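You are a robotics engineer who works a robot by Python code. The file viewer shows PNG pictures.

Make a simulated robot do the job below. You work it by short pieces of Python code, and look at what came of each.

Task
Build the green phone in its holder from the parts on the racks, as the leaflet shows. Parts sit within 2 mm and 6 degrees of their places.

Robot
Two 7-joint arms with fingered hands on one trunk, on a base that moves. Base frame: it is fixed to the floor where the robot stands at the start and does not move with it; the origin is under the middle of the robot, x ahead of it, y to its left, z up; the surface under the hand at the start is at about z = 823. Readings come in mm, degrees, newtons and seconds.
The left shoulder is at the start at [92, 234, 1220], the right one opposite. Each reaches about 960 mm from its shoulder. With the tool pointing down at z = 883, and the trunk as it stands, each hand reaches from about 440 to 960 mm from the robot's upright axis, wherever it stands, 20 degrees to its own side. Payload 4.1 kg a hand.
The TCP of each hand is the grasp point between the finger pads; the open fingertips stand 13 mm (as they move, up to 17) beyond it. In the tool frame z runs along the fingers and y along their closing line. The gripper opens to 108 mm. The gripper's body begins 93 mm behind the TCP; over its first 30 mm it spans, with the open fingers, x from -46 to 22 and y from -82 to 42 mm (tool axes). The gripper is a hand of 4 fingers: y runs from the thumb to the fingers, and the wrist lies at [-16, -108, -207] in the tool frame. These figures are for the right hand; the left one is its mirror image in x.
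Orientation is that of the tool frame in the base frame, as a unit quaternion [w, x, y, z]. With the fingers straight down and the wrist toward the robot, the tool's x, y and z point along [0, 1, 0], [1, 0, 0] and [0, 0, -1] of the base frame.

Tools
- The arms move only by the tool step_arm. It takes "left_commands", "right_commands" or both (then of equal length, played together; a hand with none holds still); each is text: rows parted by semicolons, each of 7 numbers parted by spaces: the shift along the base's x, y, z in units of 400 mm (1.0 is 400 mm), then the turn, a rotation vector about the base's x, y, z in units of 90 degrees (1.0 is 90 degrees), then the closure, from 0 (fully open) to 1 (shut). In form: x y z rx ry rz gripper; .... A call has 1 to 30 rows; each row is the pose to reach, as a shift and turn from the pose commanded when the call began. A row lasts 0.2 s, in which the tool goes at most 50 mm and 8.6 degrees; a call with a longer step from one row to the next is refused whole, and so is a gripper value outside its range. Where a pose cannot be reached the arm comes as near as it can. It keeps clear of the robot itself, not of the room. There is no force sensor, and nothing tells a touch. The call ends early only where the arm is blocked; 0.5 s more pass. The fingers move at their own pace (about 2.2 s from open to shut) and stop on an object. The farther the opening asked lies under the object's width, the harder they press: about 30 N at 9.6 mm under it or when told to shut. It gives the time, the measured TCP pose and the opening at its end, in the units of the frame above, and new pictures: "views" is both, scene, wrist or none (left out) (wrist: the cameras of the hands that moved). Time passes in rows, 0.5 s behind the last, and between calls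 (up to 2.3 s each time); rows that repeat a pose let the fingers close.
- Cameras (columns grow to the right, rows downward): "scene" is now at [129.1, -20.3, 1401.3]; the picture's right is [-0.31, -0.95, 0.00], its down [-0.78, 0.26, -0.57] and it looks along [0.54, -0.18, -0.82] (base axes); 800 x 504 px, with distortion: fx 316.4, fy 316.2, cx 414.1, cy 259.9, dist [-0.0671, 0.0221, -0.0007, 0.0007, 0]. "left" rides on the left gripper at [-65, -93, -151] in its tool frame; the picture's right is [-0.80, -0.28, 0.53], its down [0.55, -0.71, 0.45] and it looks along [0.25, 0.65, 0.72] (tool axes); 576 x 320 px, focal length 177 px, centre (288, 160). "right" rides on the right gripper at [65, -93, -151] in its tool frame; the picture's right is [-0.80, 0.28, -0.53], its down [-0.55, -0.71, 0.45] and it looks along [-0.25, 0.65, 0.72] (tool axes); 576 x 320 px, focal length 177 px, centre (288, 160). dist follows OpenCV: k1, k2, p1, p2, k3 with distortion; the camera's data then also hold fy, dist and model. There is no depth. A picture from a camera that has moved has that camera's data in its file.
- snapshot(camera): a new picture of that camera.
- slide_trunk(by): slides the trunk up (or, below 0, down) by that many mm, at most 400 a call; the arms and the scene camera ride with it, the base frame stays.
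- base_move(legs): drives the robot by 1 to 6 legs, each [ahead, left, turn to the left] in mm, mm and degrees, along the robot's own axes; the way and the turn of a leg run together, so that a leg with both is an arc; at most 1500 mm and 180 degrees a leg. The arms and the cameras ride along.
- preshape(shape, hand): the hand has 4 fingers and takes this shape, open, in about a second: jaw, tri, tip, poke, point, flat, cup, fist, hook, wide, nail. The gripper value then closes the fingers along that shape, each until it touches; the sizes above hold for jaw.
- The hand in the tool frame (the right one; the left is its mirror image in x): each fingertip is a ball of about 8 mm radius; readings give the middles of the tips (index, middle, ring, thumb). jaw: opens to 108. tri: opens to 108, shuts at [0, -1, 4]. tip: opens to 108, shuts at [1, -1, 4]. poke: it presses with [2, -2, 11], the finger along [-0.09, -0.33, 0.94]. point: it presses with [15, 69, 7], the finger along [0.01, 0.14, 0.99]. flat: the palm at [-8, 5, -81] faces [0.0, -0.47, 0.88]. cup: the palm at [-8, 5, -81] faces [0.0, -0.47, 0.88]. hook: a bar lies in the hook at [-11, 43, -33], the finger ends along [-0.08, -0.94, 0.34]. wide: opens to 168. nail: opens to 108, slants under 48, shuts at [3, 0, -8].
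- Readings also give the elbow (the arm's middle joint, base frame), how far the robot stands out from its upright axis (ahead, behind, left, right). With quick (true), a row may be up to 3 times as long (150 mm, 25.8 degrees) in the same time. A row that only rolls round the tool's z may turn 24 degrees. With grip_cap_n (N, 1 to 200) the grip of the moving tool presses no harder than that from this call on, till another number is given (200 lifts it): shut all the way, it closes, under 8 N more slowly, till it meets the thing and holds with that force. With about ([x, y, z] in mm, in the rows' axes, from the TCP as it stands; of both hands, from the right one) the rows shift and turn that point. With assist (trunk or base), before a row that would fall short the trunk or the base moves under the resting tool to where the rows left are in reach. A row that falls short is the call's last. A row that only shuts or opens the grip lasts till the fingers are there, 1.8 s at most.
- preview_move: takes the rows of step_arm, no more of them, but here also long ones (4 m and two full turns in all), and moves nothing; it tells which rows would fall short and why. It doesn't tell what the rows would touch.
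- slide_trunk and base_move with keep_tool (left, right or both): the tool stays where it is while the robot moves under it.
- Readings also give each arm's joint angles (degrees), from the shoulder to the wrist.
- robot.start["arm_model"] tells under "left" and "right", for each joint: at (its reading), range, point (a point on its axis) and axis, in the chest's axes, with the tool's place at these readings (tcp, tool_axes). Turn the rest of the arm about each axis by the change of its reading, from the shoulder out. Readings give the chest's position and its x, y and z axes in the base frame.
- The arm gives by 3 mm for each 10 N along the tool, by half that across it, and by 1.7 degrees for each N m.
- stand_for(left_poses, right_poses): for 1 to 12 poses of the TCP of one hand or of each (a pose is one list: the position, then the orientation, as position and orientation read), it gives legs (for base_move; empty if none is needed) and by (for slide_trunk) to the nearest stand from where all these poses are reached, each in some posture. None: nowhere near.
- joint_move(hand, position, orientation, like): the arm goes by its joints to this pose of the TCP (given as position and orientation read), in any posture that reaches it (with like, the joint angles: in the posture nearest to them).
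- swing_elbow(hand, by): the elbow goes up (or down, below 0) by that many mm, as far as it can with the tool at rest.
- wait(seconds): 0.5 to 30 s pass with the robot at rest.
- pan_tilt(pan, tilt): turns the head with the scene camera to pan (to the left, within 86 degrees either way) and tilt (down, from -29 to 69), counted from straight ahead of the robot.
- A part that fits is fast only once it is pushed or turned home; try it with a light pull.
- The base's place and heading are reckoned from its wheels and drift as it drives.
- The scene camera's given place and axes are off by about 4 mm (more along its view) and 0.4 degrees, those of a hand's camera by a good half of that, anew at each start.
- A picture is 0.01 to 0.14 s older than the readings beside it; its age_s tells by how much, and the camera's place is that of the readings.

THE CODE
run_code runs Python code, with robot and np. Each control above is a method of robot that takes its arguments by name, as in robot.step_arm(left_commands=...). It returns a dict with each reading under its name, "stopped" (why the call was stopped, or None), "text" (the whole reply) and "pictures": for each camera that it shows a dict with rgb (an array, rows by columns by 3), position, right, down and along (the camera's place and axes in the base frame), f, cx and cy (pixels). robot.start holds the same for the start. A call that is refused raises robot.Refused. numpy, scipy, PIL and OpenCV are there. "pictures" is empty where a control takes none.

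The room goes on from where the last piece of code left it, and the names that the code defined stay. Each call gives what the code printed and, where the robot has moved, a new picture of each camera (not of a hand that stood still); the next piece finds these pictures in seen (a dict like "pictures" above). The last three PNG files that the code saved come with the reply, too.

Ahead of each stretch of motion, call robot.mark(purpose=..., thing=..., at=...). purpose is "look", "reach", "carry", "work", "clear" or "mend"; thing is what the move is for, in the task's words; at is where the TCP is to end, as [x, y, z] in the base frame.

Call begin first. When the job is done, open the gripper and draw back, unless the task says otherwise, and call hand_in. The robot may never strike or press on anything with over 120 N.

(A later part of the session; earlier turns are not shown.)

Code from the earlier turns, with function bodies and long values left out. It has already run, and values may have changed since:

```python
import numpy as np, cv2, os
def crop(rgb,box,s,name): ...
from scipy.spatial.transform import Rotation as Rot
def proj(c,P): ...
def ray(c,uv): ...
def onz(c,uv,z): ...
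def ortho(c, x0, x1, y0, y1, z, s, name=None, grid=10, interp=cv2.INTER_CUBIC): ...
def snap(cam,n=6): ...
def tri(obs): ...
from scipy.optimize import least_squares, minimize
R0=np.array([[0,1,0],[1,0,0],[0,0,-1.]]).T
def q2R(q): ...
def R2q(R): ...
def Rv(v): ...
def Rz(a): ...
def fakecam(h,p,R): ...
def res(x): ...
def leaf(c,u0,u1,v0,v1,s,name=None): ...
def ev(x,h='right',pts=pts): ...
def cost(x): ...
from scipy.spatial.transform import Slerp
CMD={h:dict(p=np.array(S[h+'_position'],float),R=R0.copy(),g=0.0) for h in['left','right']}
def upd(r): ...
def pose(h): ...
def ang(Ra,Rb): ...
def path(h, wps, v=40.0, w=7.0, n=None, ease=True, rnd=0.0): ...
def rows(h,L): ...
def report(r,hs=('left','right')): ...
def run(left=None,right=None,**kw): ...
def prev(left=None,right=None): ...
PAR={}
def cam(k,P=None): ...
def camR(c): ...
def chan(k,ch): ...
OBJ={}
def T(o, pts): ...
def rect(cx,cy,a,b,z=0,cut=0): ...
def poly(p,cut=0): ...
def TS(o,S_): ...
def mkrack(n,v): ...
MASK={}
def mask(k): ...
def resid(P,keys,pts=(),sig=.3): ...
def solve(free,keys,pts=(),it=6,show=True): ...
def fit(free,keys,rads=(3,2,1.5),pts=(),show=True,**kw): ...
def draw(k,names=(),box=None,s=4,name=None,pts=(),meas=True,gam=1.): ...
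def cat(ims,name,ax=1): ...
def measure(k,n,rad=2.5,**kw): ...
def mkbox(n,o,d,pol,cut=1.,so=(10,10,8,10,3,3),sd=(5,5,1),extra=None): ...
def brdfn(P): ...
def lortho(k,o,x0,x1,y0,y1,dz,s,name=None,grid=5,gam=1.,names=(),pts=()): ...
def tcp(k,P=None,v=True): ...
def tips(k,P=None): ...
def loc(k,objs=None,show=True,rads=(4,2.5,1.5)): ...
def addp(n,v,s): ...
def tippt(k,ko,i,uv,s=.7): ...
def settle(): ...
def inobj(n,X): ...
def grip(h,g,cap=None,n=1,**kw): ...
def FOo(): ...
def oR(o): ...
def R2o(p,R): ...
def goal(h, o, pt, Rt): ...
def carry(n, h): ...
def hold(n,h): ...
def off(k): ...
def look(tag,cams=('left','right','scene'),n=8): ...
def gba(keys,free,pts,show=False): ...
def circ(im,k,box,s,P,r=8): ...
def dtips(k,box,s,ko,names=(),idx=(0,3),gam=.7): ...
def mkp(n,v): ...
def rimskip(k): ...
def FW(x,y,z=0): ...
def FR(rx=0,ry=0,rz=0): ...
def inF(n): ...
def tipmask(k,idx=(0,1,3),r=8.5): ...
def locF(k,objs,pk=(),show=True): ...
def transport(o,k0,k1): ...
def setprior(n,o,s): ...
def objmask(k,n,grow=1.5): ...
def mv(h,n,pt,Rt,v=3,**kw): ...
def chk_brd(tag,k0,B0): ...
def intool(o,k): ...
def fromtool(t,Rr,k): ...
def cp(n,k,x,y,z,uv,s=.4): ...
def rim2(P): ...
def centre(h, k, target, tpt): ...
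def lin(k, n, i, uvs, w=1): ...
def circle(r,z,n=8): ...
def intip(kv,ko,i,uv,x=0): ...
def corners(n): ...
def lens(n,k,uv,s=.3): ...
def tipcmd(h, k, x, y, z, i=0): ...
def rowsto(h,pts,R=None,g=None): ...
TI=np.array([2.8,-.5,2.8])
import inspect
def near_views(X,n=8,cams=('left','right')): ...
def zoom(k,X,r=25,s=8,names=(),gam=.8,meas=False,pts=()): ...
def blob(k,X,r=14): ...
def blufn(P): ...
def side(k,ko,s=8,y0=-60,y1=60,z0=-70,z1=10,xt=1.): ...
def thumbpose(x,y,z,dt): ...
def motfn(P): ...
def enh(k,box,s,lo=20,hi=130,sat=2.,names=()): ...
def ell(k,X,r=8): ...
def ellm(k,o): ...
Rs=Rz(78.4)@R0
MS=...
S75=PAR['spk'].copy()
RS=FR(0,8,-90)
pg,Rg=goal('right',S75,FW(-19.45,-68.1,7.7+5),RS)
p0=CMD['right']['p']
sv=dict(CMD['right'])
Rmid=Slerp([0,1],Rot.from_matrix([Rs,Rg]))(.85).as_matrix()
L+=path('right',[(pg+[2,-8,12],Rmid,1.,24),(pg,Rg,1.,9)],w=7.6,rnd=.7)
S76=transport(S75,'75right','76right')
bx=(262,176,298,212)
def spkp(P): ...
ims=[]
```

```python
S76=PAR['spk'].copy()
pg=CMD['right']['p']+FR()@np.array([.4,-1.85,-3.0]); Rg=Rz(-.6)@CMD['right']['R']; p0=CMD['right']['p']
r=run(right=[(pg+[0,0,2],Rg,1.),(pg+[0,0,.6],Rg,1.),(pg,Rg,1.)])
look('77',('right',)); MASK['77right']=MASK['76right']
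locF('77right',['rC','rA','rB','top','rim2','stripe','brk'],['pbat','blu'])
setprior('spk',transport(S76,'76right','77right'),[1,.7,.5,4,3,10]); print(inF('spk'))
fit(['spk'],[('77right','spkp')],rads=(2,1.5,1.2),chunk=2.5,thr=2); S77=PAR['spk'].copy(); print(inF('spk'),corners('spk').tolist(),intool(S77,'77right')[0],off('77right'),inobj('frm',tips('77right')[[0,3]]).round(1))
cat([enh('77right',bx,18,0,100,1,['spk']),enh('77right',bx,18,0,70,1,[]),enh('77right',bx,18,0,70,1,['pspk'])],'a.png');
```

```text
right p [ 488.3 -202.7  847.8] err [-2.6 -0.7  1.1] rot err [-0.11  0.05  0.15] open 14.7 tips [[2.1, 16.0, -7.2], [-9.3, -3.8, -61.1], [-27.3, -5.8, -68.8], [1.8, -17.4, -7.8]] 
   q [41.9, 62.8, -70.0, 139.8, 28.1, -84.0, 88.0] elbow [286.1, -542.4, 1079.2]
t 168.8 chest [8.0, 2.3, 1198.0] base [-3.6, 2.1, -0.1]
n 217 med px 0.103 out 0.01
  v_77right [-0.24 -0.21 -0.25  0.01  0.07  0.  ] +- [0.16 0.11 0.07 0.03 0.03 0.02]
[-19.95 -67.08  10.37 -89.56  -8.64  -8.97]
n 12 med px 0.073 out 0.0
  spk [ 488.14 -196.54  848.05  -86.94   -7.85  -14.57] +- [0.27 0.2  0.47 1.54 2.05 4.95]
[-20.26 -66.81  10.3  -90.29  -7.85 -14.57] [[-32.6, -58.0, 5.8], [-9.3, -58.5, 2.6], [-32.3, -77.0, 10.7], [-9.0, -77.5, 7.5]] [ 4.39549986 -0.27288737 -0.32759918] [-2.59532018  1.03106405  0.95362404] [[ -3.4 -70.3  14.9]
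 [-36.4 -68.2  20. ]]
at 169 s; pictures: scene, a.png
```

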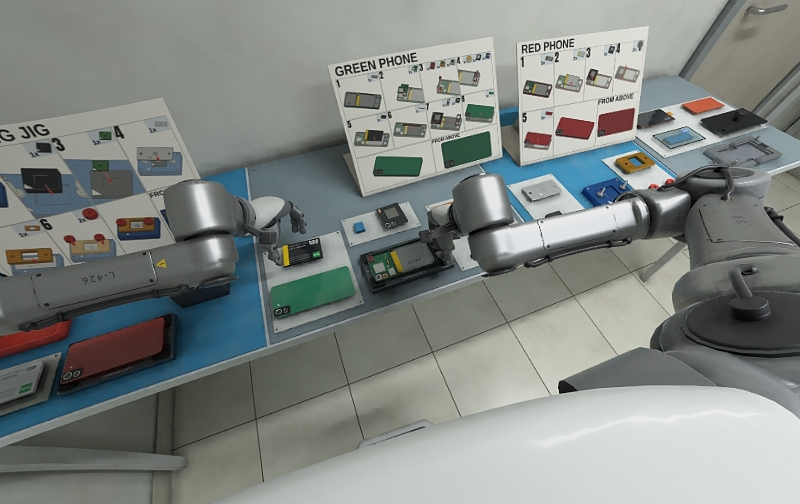

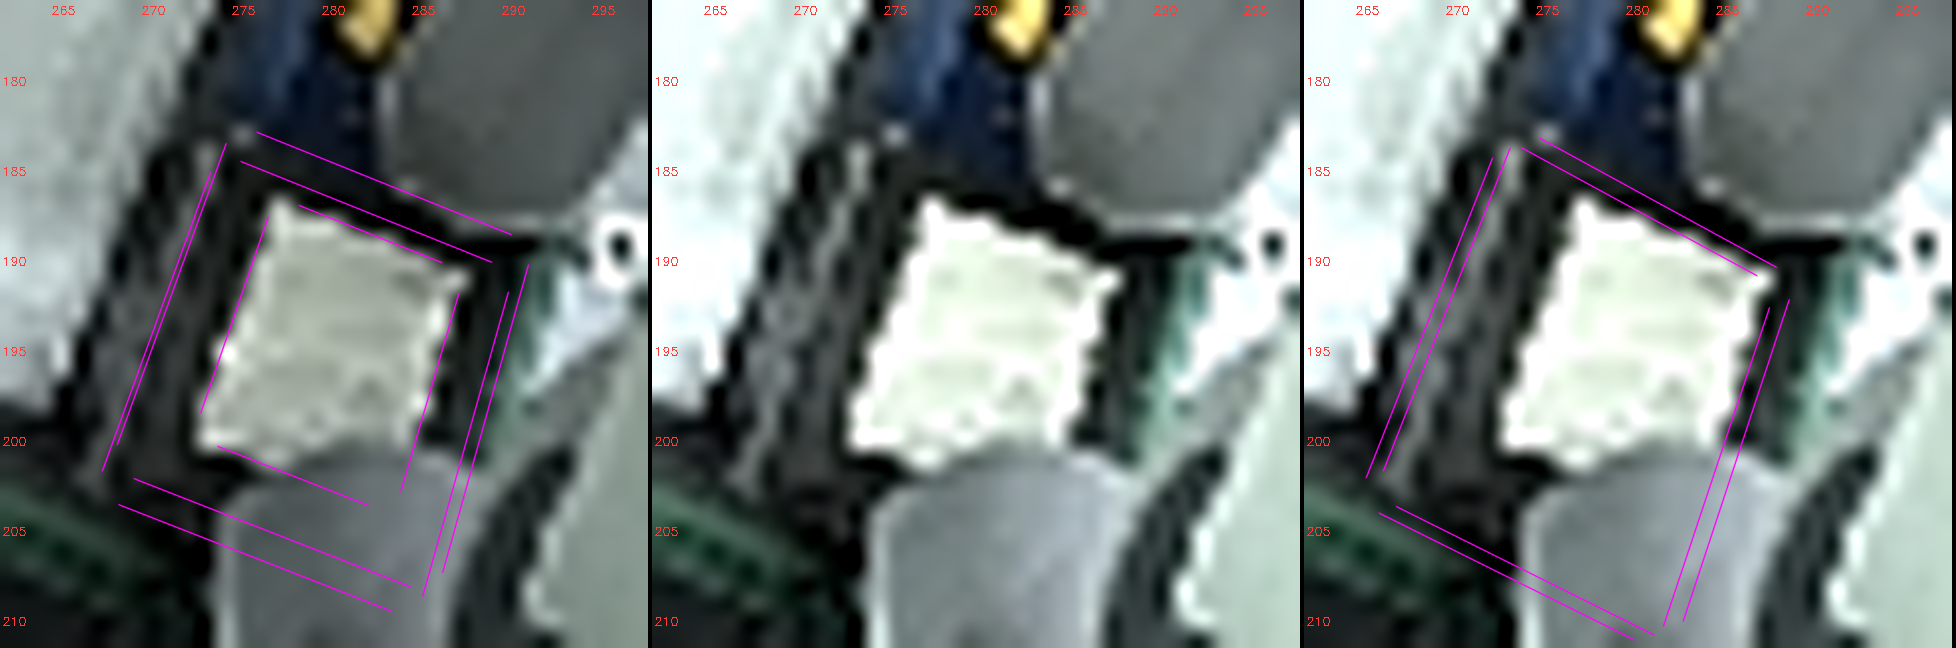

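```python
pg=CMD['right']['p']+FR()@np.array([.8,-.35,-2.5])
r=run(right=[(pg+[0,0,1.3],Rg,1.),(pg,Rg,1.)])
look('78',('right',)); MASK['78right']=MASK['76right']
locF('78right',['rC','rA','rB','top','rim2','stripe','brk'],['pbat','blu'])
setprior('spk',transport(S77,'77right','78right'),[1,.7,.5,4,3,10]); print(inF('spk'))
fit(['spk'],[('78right','spkp')],rads=(2,1.5,1.2),chunk=2.5,thr=2); S78=PAR['spk'].copy(); print(inF('spk'),corners('spk').tolist(),intool(S78,'78right')[0],off('78right'),inobj('frm',tips('78right')[[0,3]]).round(1))
cat([enh('78right',bx,18,0,100,1,['spk']),enh('78right',bx,18,0,70,1,[]),enh('78right',bx,18,0,70,1,['pspk'])],'a.png');
```

```text
right p [ 488.6 -202.4  847.1] err [-3.1 -0.1  2.9] rot err [-0.19 -0.03  0.16] open 14.6 tips [[2.2, 14.8, -8.3], [-9.3, -3.8, -61.1], [-26.9, -5.2, -68.5], [1.0, -17.4, -8.4]] 
   q [41.9, 62.6, -70.0, 139.4, 27.9, -83.8, 87.8] elbow [286.5, -537.7, 1079.9]
t 169.3 chest [8.0, 3.1, 1198.6] base [-3.6, 2.1, -0.1]
n 220 med px 0.09 out 0.0
  v_78right [-0.86  0.67  0.06  0.01 -0.09  0.04] +- [0.15 0.11 0.06 0.03 0.03 0.02]
[-19.1  -66.75   8.82 -90.29  -7.79 -14.58]
n 11 med px 0.042 out 0.0
  spk [ 488.41 -196.73  846.58  -85.84   -6.04  -16.11] +- [0.27 0.21 0.47 1.53 2.17 5.59]
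[-20.   -67.02   8.82 -89.19  -6.04 -16.11] [[-32.4, -58.7, 3.7], [-9.0, -58.7, 1.2], [-31.8, -77.5, 9.1], [-8.4, -77.5, 6.7]] [ 4.05714033 -1.14408165 -0.2058124 ] [-2.25500894  1.46161494  1.98495481] [[ -3.3 -70.1  14.7]
 [-35.2 -69.   19.1]]
at 169 s; pictures: scene, a.png
```

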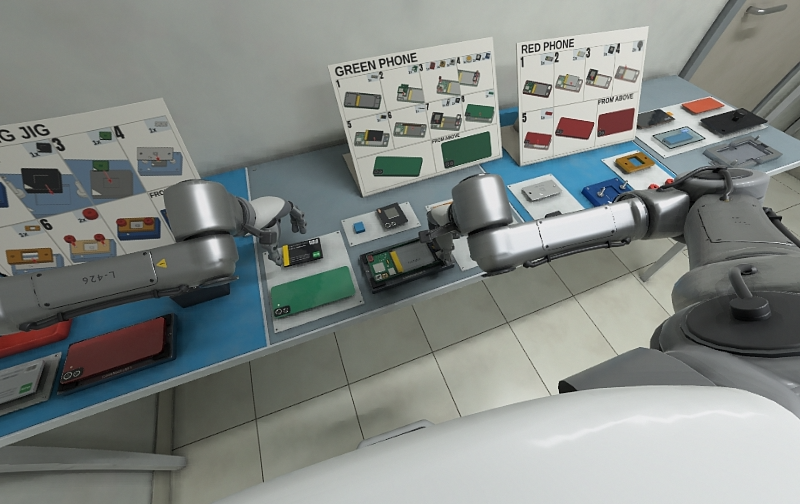

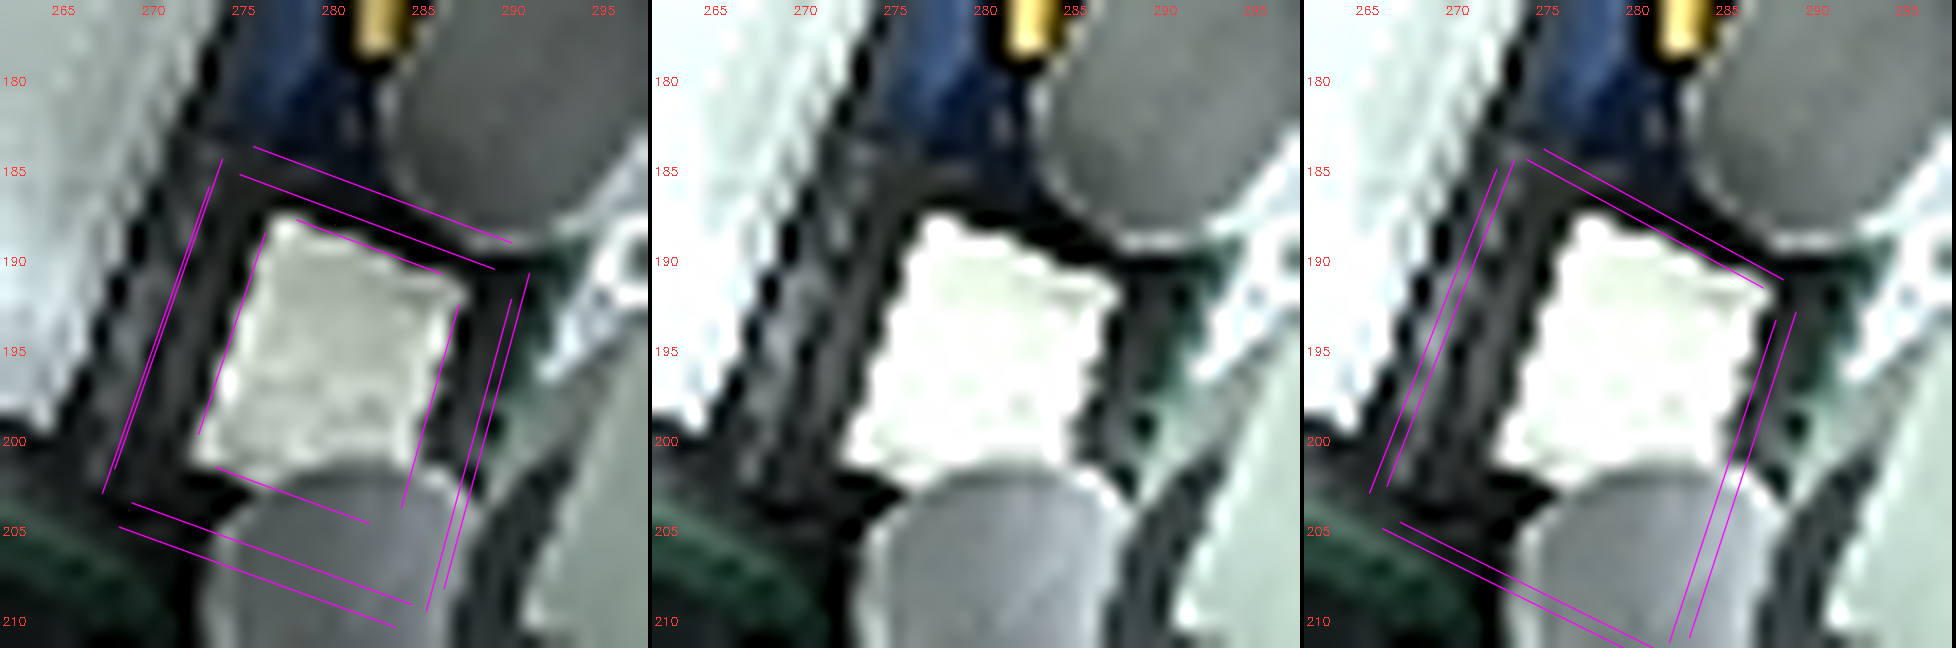

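```python
robot.mark(purpose='clear',thing='speaker',at=[round(float(x),1) for x in pg])
r=grip('right',1-25/108)
look('79',('right',)); MASK['79right']=[[(273.5,209),(279,204.7),(287,205),(292,197),(297,180),(305,140),(330,112),(365,114),(470,165),(576,140),(576,320),(425,320),(420,280),(365,212),(325,240),(290,250),(267,245),(268,220),(272,212)],[(284,184),(283,176),(290,165),(305,140),(305,175),(294,186),(288,186)]]
locF('79right',['rC','rA','rB','top','rim2','stripe','brk'],['pbat','blu'])
setprior('spk',R2o(FW(-20,-68.1,3.85),FR(0,0,-90)),[1,1,1.5,3,8,8]); im0=enh('79right',bx,18,0,100,1,['spk'])
fit(['spk'],[('79right','spkp')],rads=(2.5,1.5,1.2),chunk=2.5,thr=2); S79=PAR['spk'].copy(); print(inF('spk'),corners('spk').tolist(),off('79right'),inobj('frm',tips('79right')[[0,3]]).round(1))
cat([im0,enh('79right',bx,18,0,100,1,['spk']),enh('79right',bx,18,0,70,1,[])],'a.png');
```

```text
right p [ 488.3 -203.3  845.5] err [-3.4 -1.   1.3] rot err [-0.04  0.13 -0.02] open 25.0 tips [[1.8, 19.9, -7.9], [-9.3, -3.8, -61.1], [-26.6, -5.4, -69.8], [0.3, -22.9, -7.6]] 
   q [41.8, 62.5, -70.1, 139.3, 27.9, -83.7, 87.8] elbow [285.5, -538.9, 1076.5]
t 170.7 chest [8.5, 2.8, 1198.5] base [-3.6, 2.1, -0.1]
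n 225 med px 0.084 out 0.0
  v_79right [-0.61 -0.13 -0.22  0.05  0.05 -0.03] +- [0.15 0.1  0.06 0.03 0.03 0.02]
n 14 med px 0.099 out 0.0
  spk [ 488.62 -198.09  842.88  -85.73    4.56  -12.51] +- [0.47 0.42 1.11 1.47 3.39 4.84]
[-19.88 -68.39   5.12 -89.08   4.56 -12.51] [[-31.3, -59.9, -1.7], [-7.9, -59.3, 0.2], [-31.2, -79.1, 2.6], [-7.8, -78.5, 4.4]] [-2.29956777  1.36675386  0.13069009] [[  1.6 -70.9  11.7]
 [-40.8 -69.3  17.2]]
at 171 s; pictures: scene, right, a.png
```

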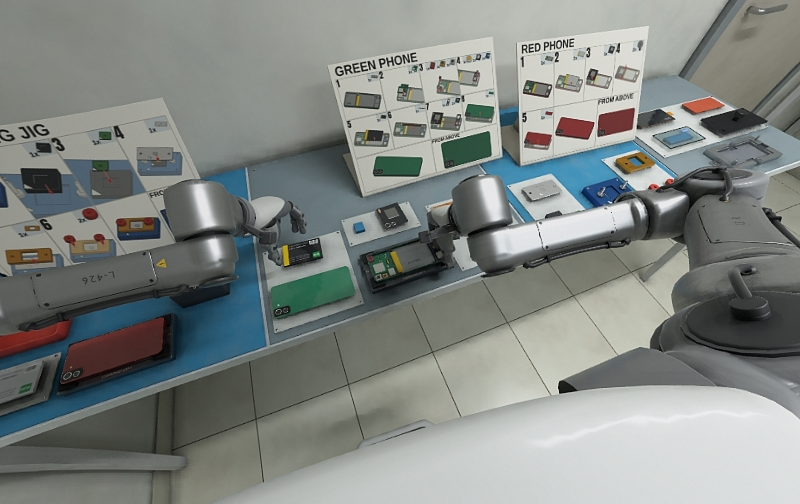

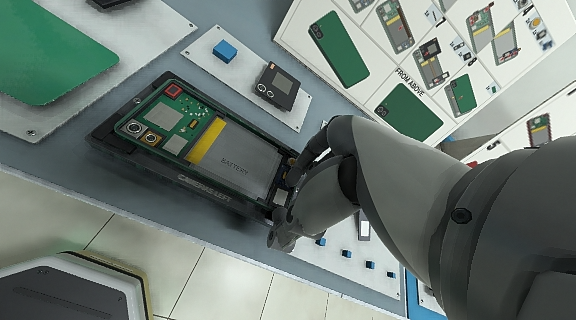

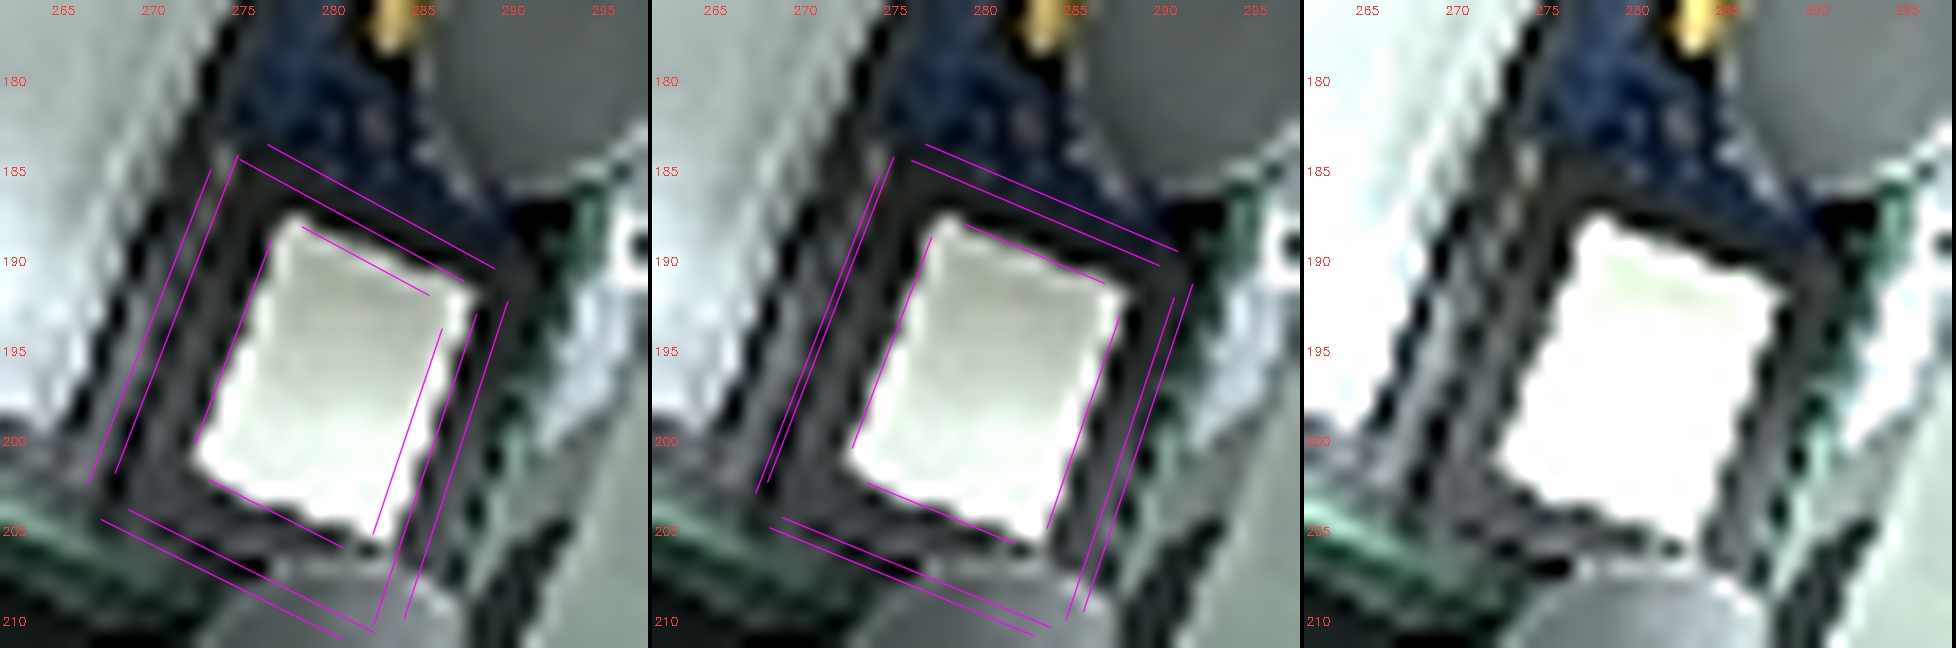

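```python
ks=['72right','76right','77right','78right','79right']
X0=FW(26.9,-68.1,4.5)
E={k:ell(k,X0,6) for k in ks}; print(E)
r_=least_squares(lambda X:np.concatenate([proj(cam(k),X)[0]-E[k][:2] for k in ks[:3]]),X0); print(inobj('frm',r_.x).round(2),r_.fun.round(2))
for k in ks[1:3]:
    for nm,o in dict(flat=R2o(r_.x,FR()),ywall=R2o(r_.x,FR(14,0,0)),xwall=R2o(r_.x,FR(0,-14,0))).items(): print(k,nm,ellm(k,o))
PAR['mot']=R2o(FW(26.9,-68.1,3.8),FR())
cat([cat([zoom(k,X0,10,22,nm,gam=.6) for k in ks[1:4]],None) for nm in([],['mot','pmot'])],'a.png',0);
```

```text
{'72right': array([279.61, 195.35,   2.84,   3.07,  42.18]), '76right': array([291.01, 161.88,   2.34,   2.51, 125.95]), '77right': array([290.95, 160.8 ,   2.39,   2.63,  40.62]), '78right': array([291.52, 160.97,   2.42,   2.68,  43.7 ]), '79right': array([291.9 , 160.93,   2.42,   2.72, 114.62])}
[[ 27.23 -67.65   4.69]] [ 0.25  0.02 -0.04  0.3  -0.02 -0.01]
76right flat [290.96 162.18   2.15   2.7   56.19]
76right ywall [290.96 162.18   1.89   2.7   73.22]
76right xwall [290.96 162.18   2.43   2.7   72.2 ]
77right flat [290.92 160.79   2.16   2.73  55.92]
77right ywall [290.92 160.79   1.9    2.73  72.84]
77right xwall [290.92 160.79   2.45   2.73  71.77]
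at 171 s; pictures: a.png
```

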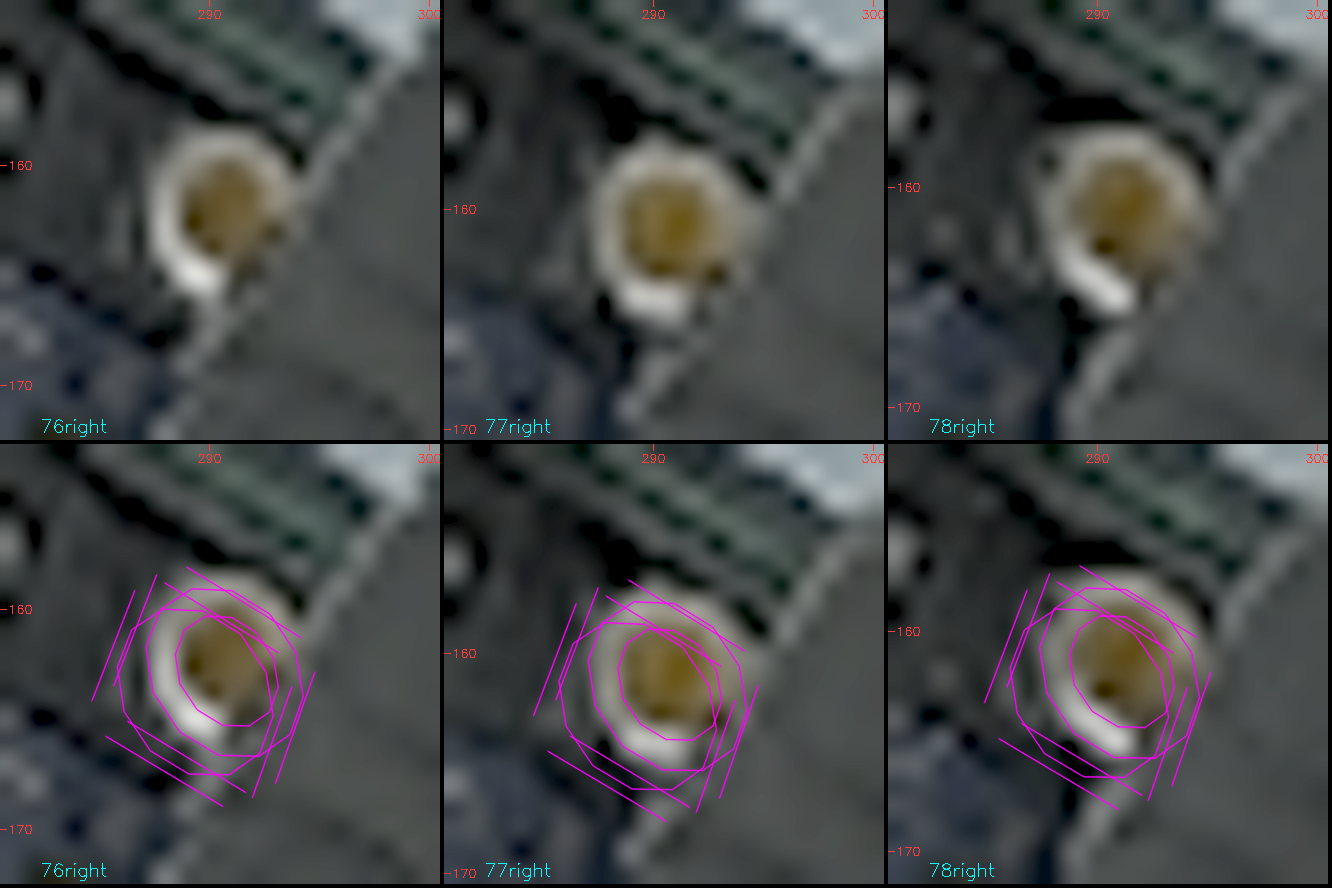

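```python
print(TI if 'TI' in globals() else None)
Rp=FR()@R0; TIP=np.array([2.8,-.5,2.8]); OFFP=np.array([-2.2,1.0,0.2])
def pk(x,y,z,R=None): 
    R=Rp if R is None else R
    return FW(x,y,z)-R@TIP-OFFP
p0=CMD['right']['p']
robot.mark(purpose='reach',thing='speaker',at=[round(float(x),1) for x in pk(-20,-71.5,12.3)])
top_=pk(-20,-71.5,30)
r=run(right=path('right',[(p0+[0,0,10],None,None,8),(top_,Rp,None,12)],w=5))
r=robot.preshape(shape='poke',hand='right'); upd(r); CMD['right']['g']=0
r=run(right=rowsto('right',[pk(-20,-71.5,z) for z in (28,25,22,20.5,20)]))
look('80',('right','scene')); MASK['80right']=MASK['48right']
locF('80right',['rC','rA','rB','top','rim2','stripe','brk'],['pbat'])
print(off('80right'),inobj('frm',tips('80right')[[0,3]]).round(1))
draw('80right',['spk','rim2','blu','mot'],(235,140,325,230),10,'a.png',gam=.55,meas=False,pts=tips('80right')[[0]]);
```

```text
[ 2.8 -0.5  2.8]
right p [ 490.  -205.6  871.4] err [-1.5 -0.6  1. ] rot err [ 0.17 -0.16  0.3 ] open 25.6 tips [[1.8, 19.9, -7.9], [-8.8, -3.9, -50.6], [-27.2, -7.4, -59.8], [-0.2, -21.0, -9.2]] 
   q [39.7, 65.8, -70.8, 142.9, 18.1, -80.4, 86.6] elbow [266.6, -557.4, 1089.2]
t 172.2 chest [7.1, 2.9, 1201.0] base [-3.6, 2.1, -0.1]
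right p [ 490.  -205.6  861.9] err [-1.5 -0.6  1.5] rot err [-0.    0.    0.06] open 0.0 tips [[3.4, -2.8, 1.0], [-9.3, -4.0, -50.3], [-27.2, -7.8, -59.5], [6.4, -3.6, -44.0]] 
   q [38.7, 65.1, -71.3, 142.0, 16.7, -80.0, 86.5] elbow [267.9, -550.4, 1083.2]
t 174.9 chest [7.2, 3.1, 1201.0] base [-3.6, 2.1, -0.1]
n 207 med px 0.083 out 0.0
  v_80right [ 0.28 -0.38  0.43  0.02 -0.09 -0.  ] +- [0.18 0.11 0.07 0.03 0.04 0.02]
[-2.23830163  1.14096332  0.16089665] [[-22.3 -70.8  21.8]
 [-23.1 -67.8  66.8]]
at 175 s; pictures: scene, right, a.png
```

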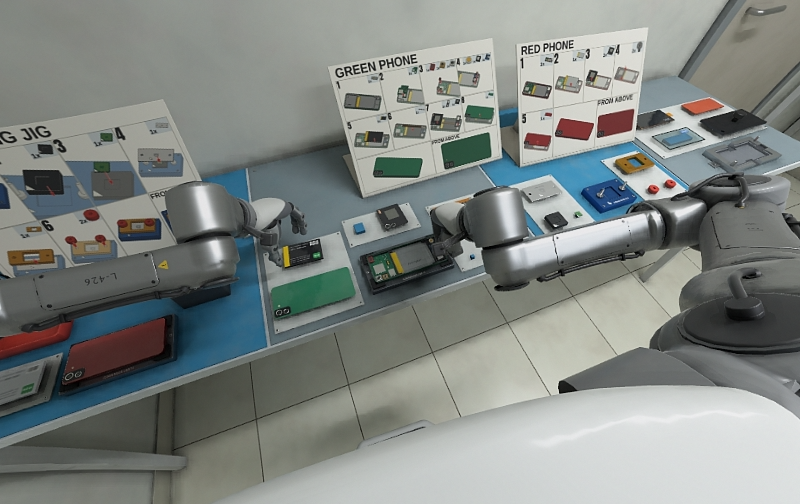

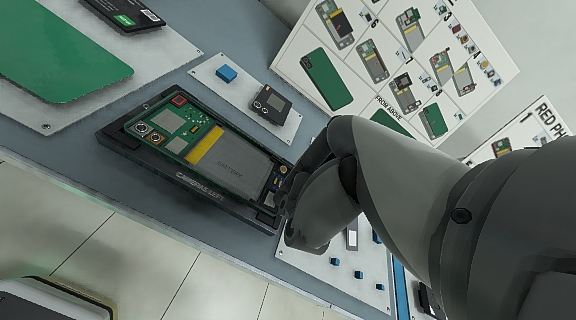

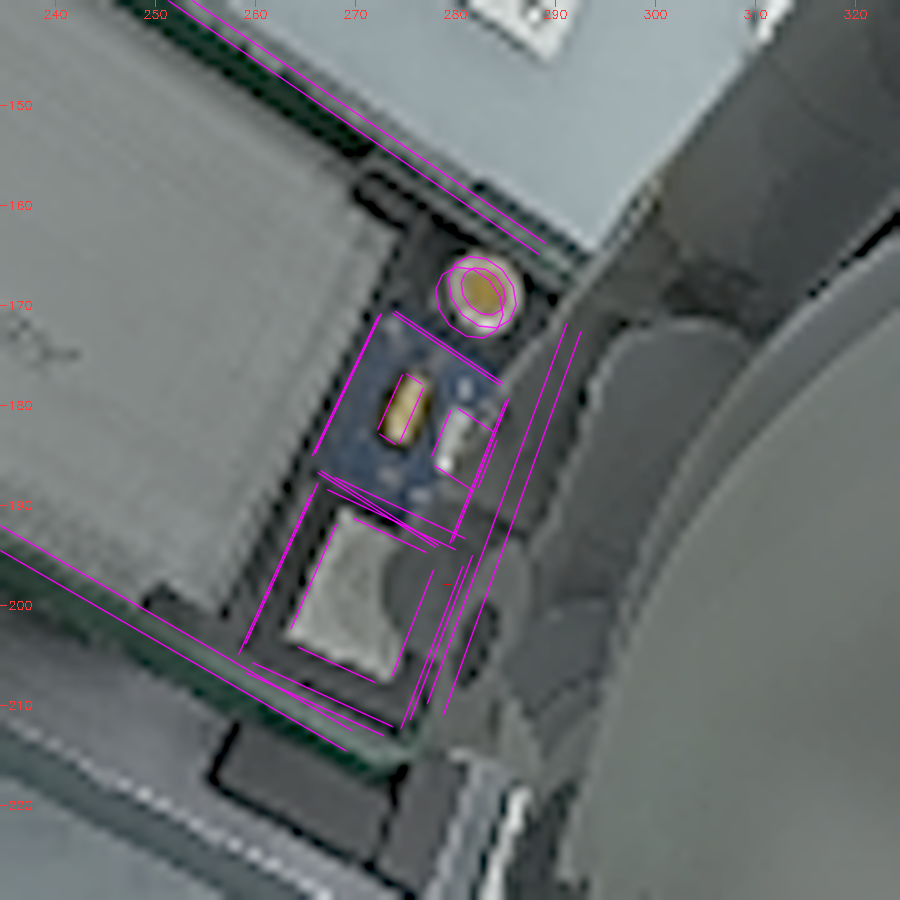

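```python
TIP=np.array([3.3,-2.5,1.4])
robot.mark(purpose='work',thing='speaker',at=[round(float(x),1) for x in pk(-20,-71.5,7)])
r=run(right=rowsto('right',[pk(-20.3,-72,18),pk(-20,-72,15.5),pk(-20,-71.7,13.5),pk(-20,-71.3,11.5),pk(-20,-71.2,9),pk(-20,-71.2,7)]))
look('81',('right',)); MASK['81right']=MASK['48right']
locF('81right',['rC','rA','rB','top','rim2','stripe','brk'],['pbat'])
print(off('81right'),inobj('frm',tips('81right')[[0,3]]).round(1))
PAR['spk']=R2o(FW(-20,-68.1,3.85),FR(0,0,-90)); bx=(258,176,294,212)
cat([enh('81right',bx,18,0,110,1,['spk']),enh('81right',bx,18,0,110,1,[])],'a.png');
```

```text
right p [ 492.5 -205.7  855.6] err [-1.  -0.6  9.6] rot err [ 0.25 -0.4   0.22] open 0.0 tips [[3.5, -3.7, 2.1], [-9.3, -4.0, -50.3], [-27.2, -7.8, -59.5], [4.9, -4.5, -42.5]] 
   q [37.9, 64.5, -71.3, 140.5, 15.5, -78.8, 86.2] elbow [263.3, -549.5, 1072.7]
t 176.6 chest [6.6, 3.6, 1201.8] base [-3.6, 2.1, -0.1]
n 205 med px 0.081 out 0.0
  v_81right [-0.61  0.28 -0.5   0.06 -0.01 -0.01] +- [0.18 0.11 0.07 0.03 0.04 0.02]
[-1.20081973  1.25578116  7.61904059] [[-20.2 -70.8  13.7]
 [-21.2 -69.6  58.3]]
at 177 s; pictures: scene, right, a.png
```

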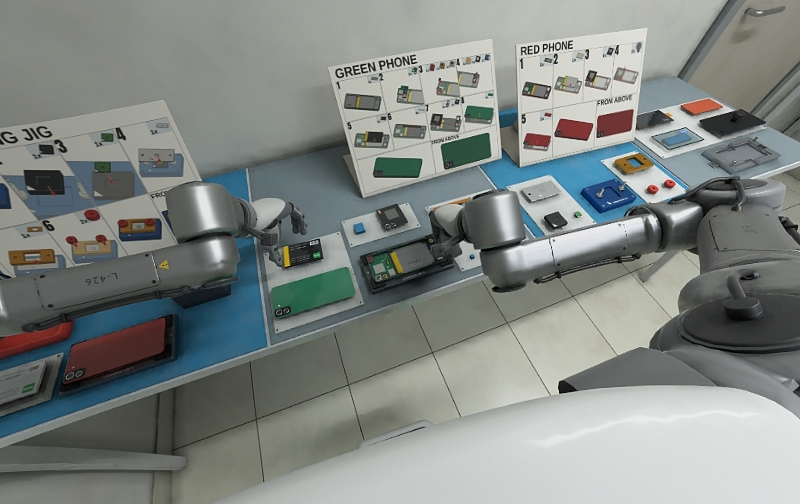

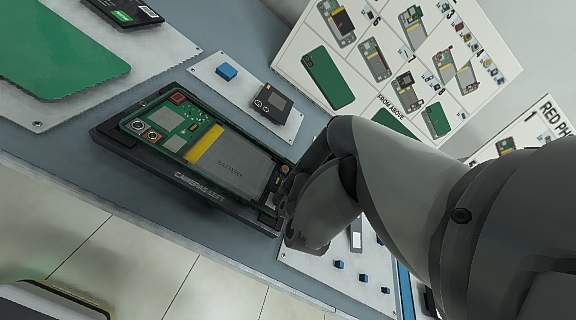

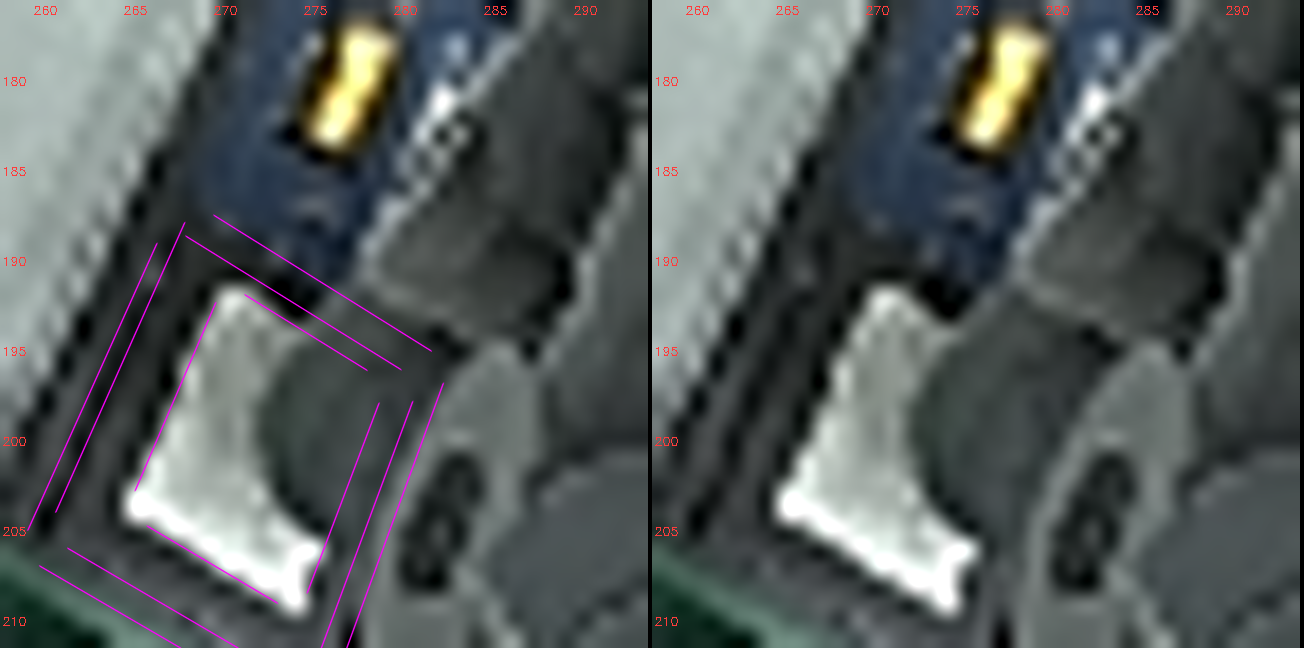

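```python
MASK['81right']=MASK['48right'][:0]+[[(271,200),(273,194),(280,183),(305,140),(330,112),(365,114),(470,165),(576,140),(576,320),(425,320),(420,280),(365,212),(325,250),(290,270),(277,230),(277,206),(273,205)]]
setprior('spk',PAR['spk'],[1,1,1,3,6,6]); fit(['spk'],[('81right','spkp')],rads=(1.5,1.2),chunk=2.5,thr=2); print(inF('spk'),corners('spk').tolist())
TIP=np.array([3.3,-3,1.8])
robot.mark(purpose='work',thing='blue board',at=[round(float(x),1) for x in pk(6.3,-68.5,6.5)])
r=run(right=rowsto('right',[pk(-20,-71.2,13),pk(-18,-71,19),pk(-9,-70,21),pk(1,-69,19.5),pk(5.5,-68.5,16),pk(6.2,-68.5,12.5),pk(6.2,-68.5,9),pk(6.2,-68.5,6.5)]))
look('82',('right',)); MASK['82right']=MASK['81right']
locF('82right',['rC','rA','rB','top','rim2','stripe','brk'],['pbat'])
print(off('82right'),inobj('frm',tips('82right')[[0,3]]).round(1))
setprior('spk',R2o(FW(-20,-68.1,3.85),FR(0,0,-90)),[1,1,1,3,6,6]); fit(['spk'],[('82right','spkp')],rads=(1.5,1.2),chunk=2.5,thr=2); print(inF('spk'),corners('spk').tolist())
bx=(245,175,295,235)
cat([enh('82right',bx,14,0,110,1,['spk','blu','mot']),enh('82right',bx,14,0,110,1,[])],'a.png');
```

```text
n 10 med px 0.054 out 0.0
  spk [ 488.58 -197.59  841.66  -86.14    1.24    0.92] +- [0.49 0.3  0.84 1.84 2.76 3.81]
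[-19.88 -67.89   3.9  -89.48   1.24   0.92] [[-31.6, -58.1, -0.0], [-8.1, -57.9, 0.5], [-31.5, -77.7, -0.3], [-8.0, -77.5, 0.2]]
right p [ 519.6 -199.8  852.5] err [-0.4  1.   6.6] rot err [ 0.18 -0.48  0.22] open 0.0 tips [[2.8, -1.7, 1.7], [-9.3, -4.0, -50.3], [-27.2, -7.8, -59.5], [4.9, -4.5, -42.5]] 
   q [40.7, 63.2, -71.0, 136.6, 18.3, -77.0, 85.2] elbow [280.0, -545.1, 1077.0]
t 178.6 chest [7.9, 3.0, 1199.2] base [-3.6, 2.1, -0.1]
n 247 med px 0.117 out 0.01
  v_82right [-0.46  0.3   0.28  0.14 -0.06 -0.09] +- [0.13 0.09 0.05 0.02 0.03 0.02]
[0.27118104 1.23884703 6.25752568] [[ 10.  -68.9  12.7]
 [  6.8 -67.   56.8]]
n 19 med px 0.052 out 0.0
  spk [ 488.69 -197.99  841.67  -86.36    0.12    0.05] +- [0.35 0.31 0.86 1.22 2.02 2.15]
[-19.8  -68.29   3.91 -89.71   0.12   0.05] [[-31.6, -58.5, 0.1], [-8.1, -58.4, 0.1], [-31.5, -78.2, 0.0], [-8.0, -78.0, 0.1]]
at 179 s; pictures: scene, right, a.png
```

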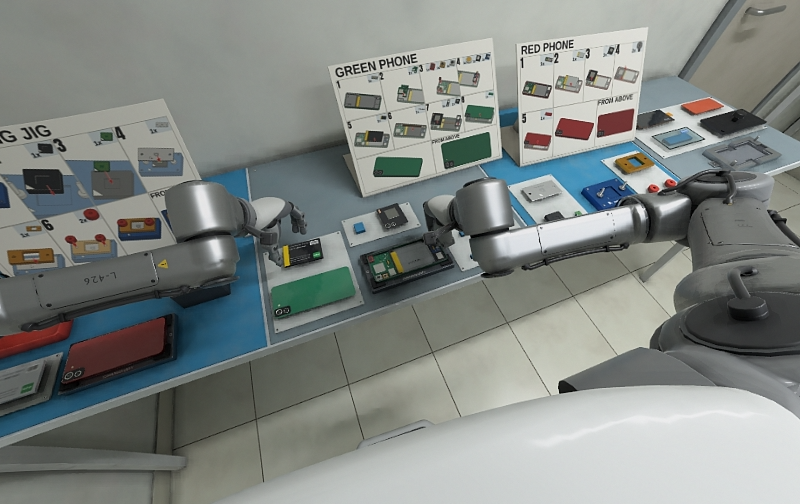

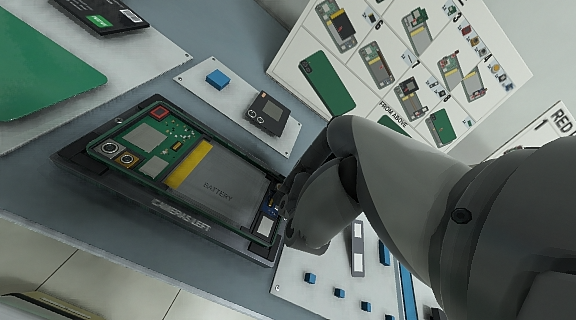

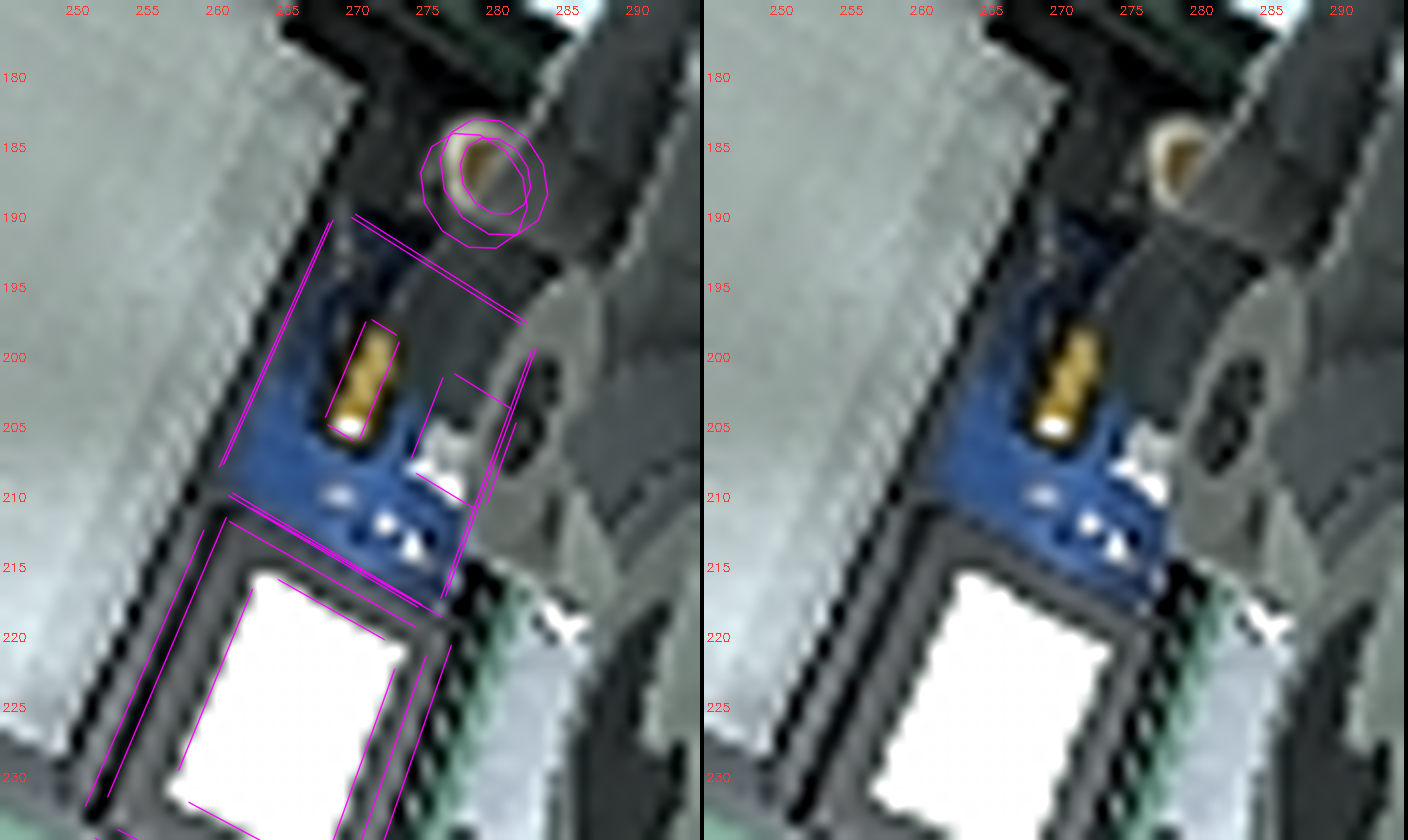

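```python
S82=PAR['spk'].copy()
TIP=np.array([3.0,-2.2,1.6]); OFFP=np.array([-2,1.0,0.3])
robot.mark(purpose='work',thing='motor',at=[round(float(x),1) for x in pk(24,-68,8)])
r=run(right=rowsto('right',[pk(6.2,-68.5,12),pk(8,-68.3,18),pk(16,-68,20.5),pk(23,-67.8,19.5),pk(26.3,-67.8,18.2),pk(26.8,-67.8,18)]))
look('83',('right',)); MASK['83right']=MASK['81right']
locF('83right',['rC','rA','rB','top','rim2','stripe','brk','spkp'],['pbat'])
print(off('83right'),inobj('frm',tips('83right')[[0,3]]).round(1))
setprior('blu',R2o(FW(6.2,-68.1,.8),FR()),[1,1,1,3,4,4]); fit(['blu'],[('83right','blu')],rads=(1.5,1.2),chunk=3,thr=2); print(inF('blu'),corners('blu').tolist())
bx=(245,180,295,240)
cat([enh('83right',bx,14,0,110,1,['blu','mot']),enh('83right',bx,14,0,110,1,[])],'a.png');
```

```text
right p [ 537.9 -198.4  857.2] err [-1.7  0.2  0.1] rot err [ 0.08 -0.08  0.14] open 0.0 tips [[2.2, -0.2, 3.0], [-9.3, -4.0, -50.3], [-27.2, -7.8, -59.5], [4.9, -4.5, -42.5]] 
   q [42.7, 62.2, -69.9, 134.5, 21.5, -76.8, 83.7] elbow [290.9, -536.1, 1081.5]
t 180.0 chest [8.8, 2.0, 1199.1] base [-3.7, 2.1, -0.1]
n 261 med px 0.113 out 0.01
  v_83right [-0.95  0.1   0.42  0.11 -0.09  0.07] +- [0.12 0.1  0.05 0.03 0.03 0.02]
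[-1.48631702  1.35991067 -0.16099107] [[ 29.3 -68.3  16.1]
 [ 25.1 -65.6  61.6]]
n 31 med px 0.164 out 0.0
  blu [ 514.9  -196.4   838.97    4.26    2.95   -1.85] +- [0.33 0.27 0.79 0.79 1.54 1.36]
[  6.46 -68.23   1.22   0.91   2.95  -1.85] [[-5.9, -78.4, -0.4], [-6.2, -58.4, 0.6], [19.2, -78.0, 0.4], [18.9, -58.0, 1.4]]
at 180 s; pictures: scene, right, a.png
```

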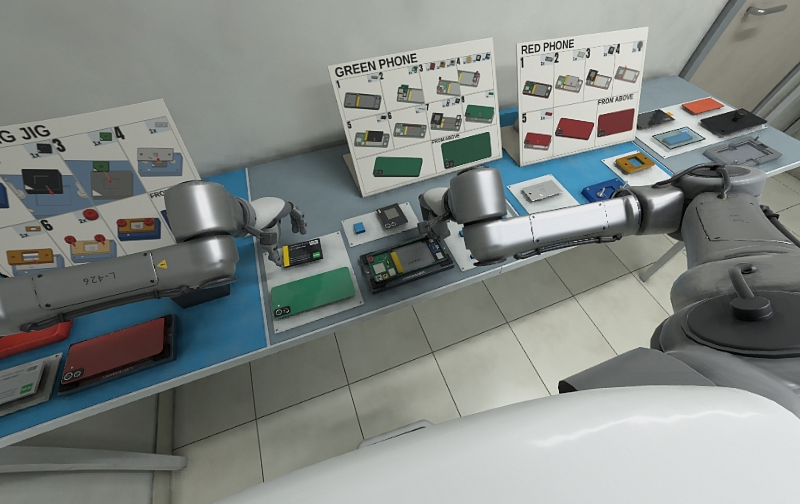

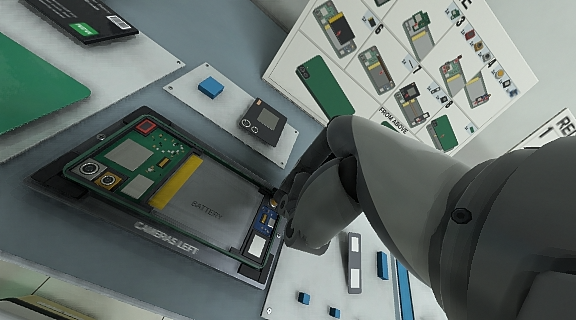

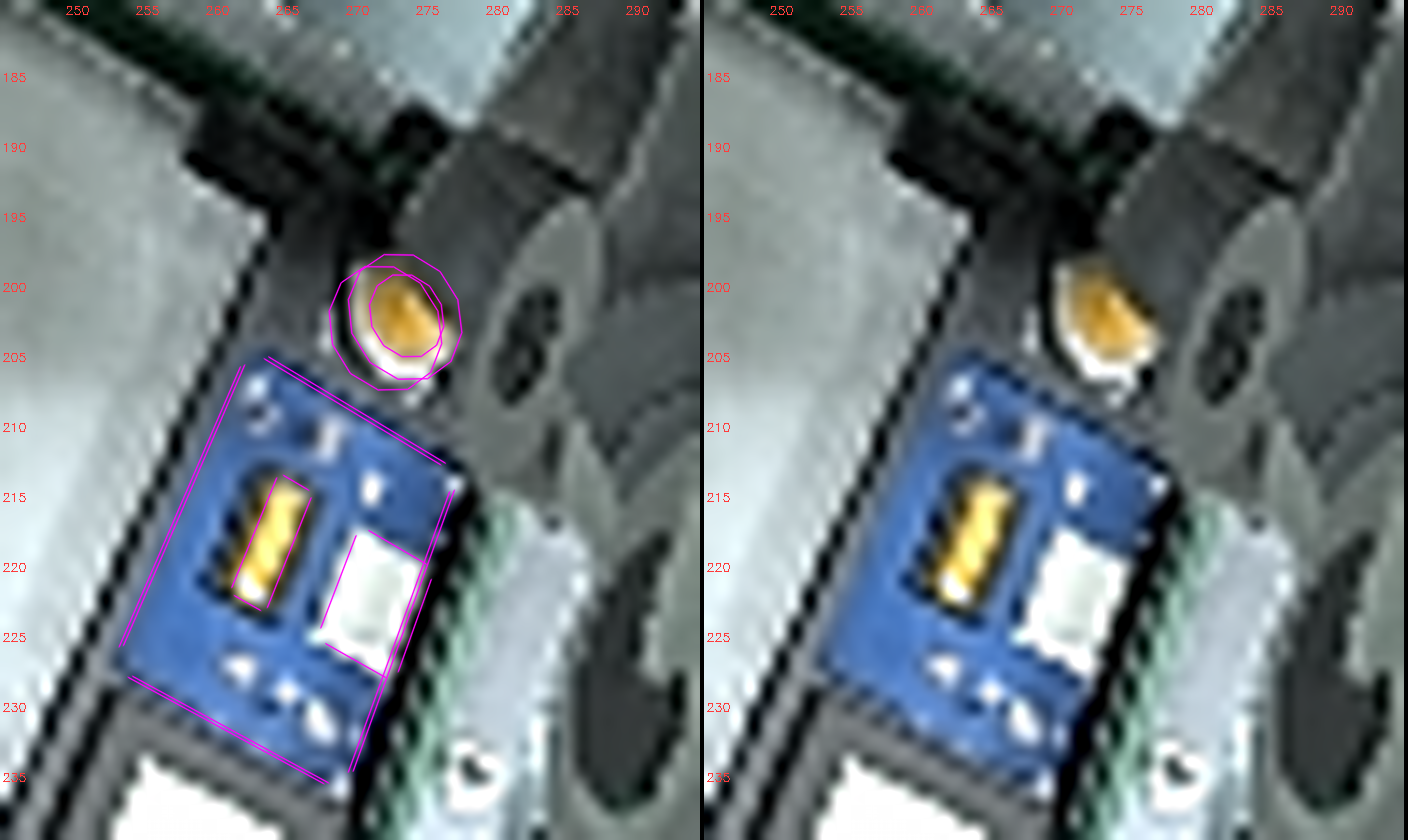

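```python
TIP=np.array([2.3,-.5,2.9]); OFFP=np.array([-1.5,1.3,0])
r=run(right=rowsto('right',[pk(27.8,-68,15.5),pk(26.3,-68,13.8),pk(24.8,-68,12),pk(23.8,-68,10),pk(23.3,-68,8)]))
look('84',('right',)); MASK['84right']=MASK['81right']
locF('84right',['rC','rA','rB','top','rim2','stripe','brk','spkp'],['pbat'])
print(off('84right'),inobj('frm',tips('84right')[[0,3]]).round(1))
bx=(258,186,294,222)
cat([enh('84right',bx,18,0,110,1,['blu','mot']),enh('84right',bx,18,0,110,1,[])],'a.png');
```

```text
right p [ 533.5 -199.6  854. ] err [-0.3 -0.9  5.3] rot err [ 0.18 -0.48  0.06] open 0.0 tips [[2.2, -0.2, 3.0], [-9.3, -4.0, -50.3], [-27.2, -7.8, -59.5], [4.9, -4.5, -42.5]] 
   q [41.7, 62.2, -70.1, 134.7, 19.9, -76.7, 84.0] elbow [289.1, -538.9, 1076.0]
t 181.2 chest [7.2, 3.3, 1198.5] base [-3.6, 2.1, -0.1]
n 259 med px 0.119 out 0.01
  v_84right [-1.18 -1.49  0.08  0.15  0.03 -0.08] +- [0.12 0.1  0.05 0.03 0.03 0.02]
[0.48570995 0.9041911  5.18781312] [[ 25.6 -68.6  13.1]
 [ 20.9 -66.   58.6]]
at 181 s; pictures: scene, right, a.png
```

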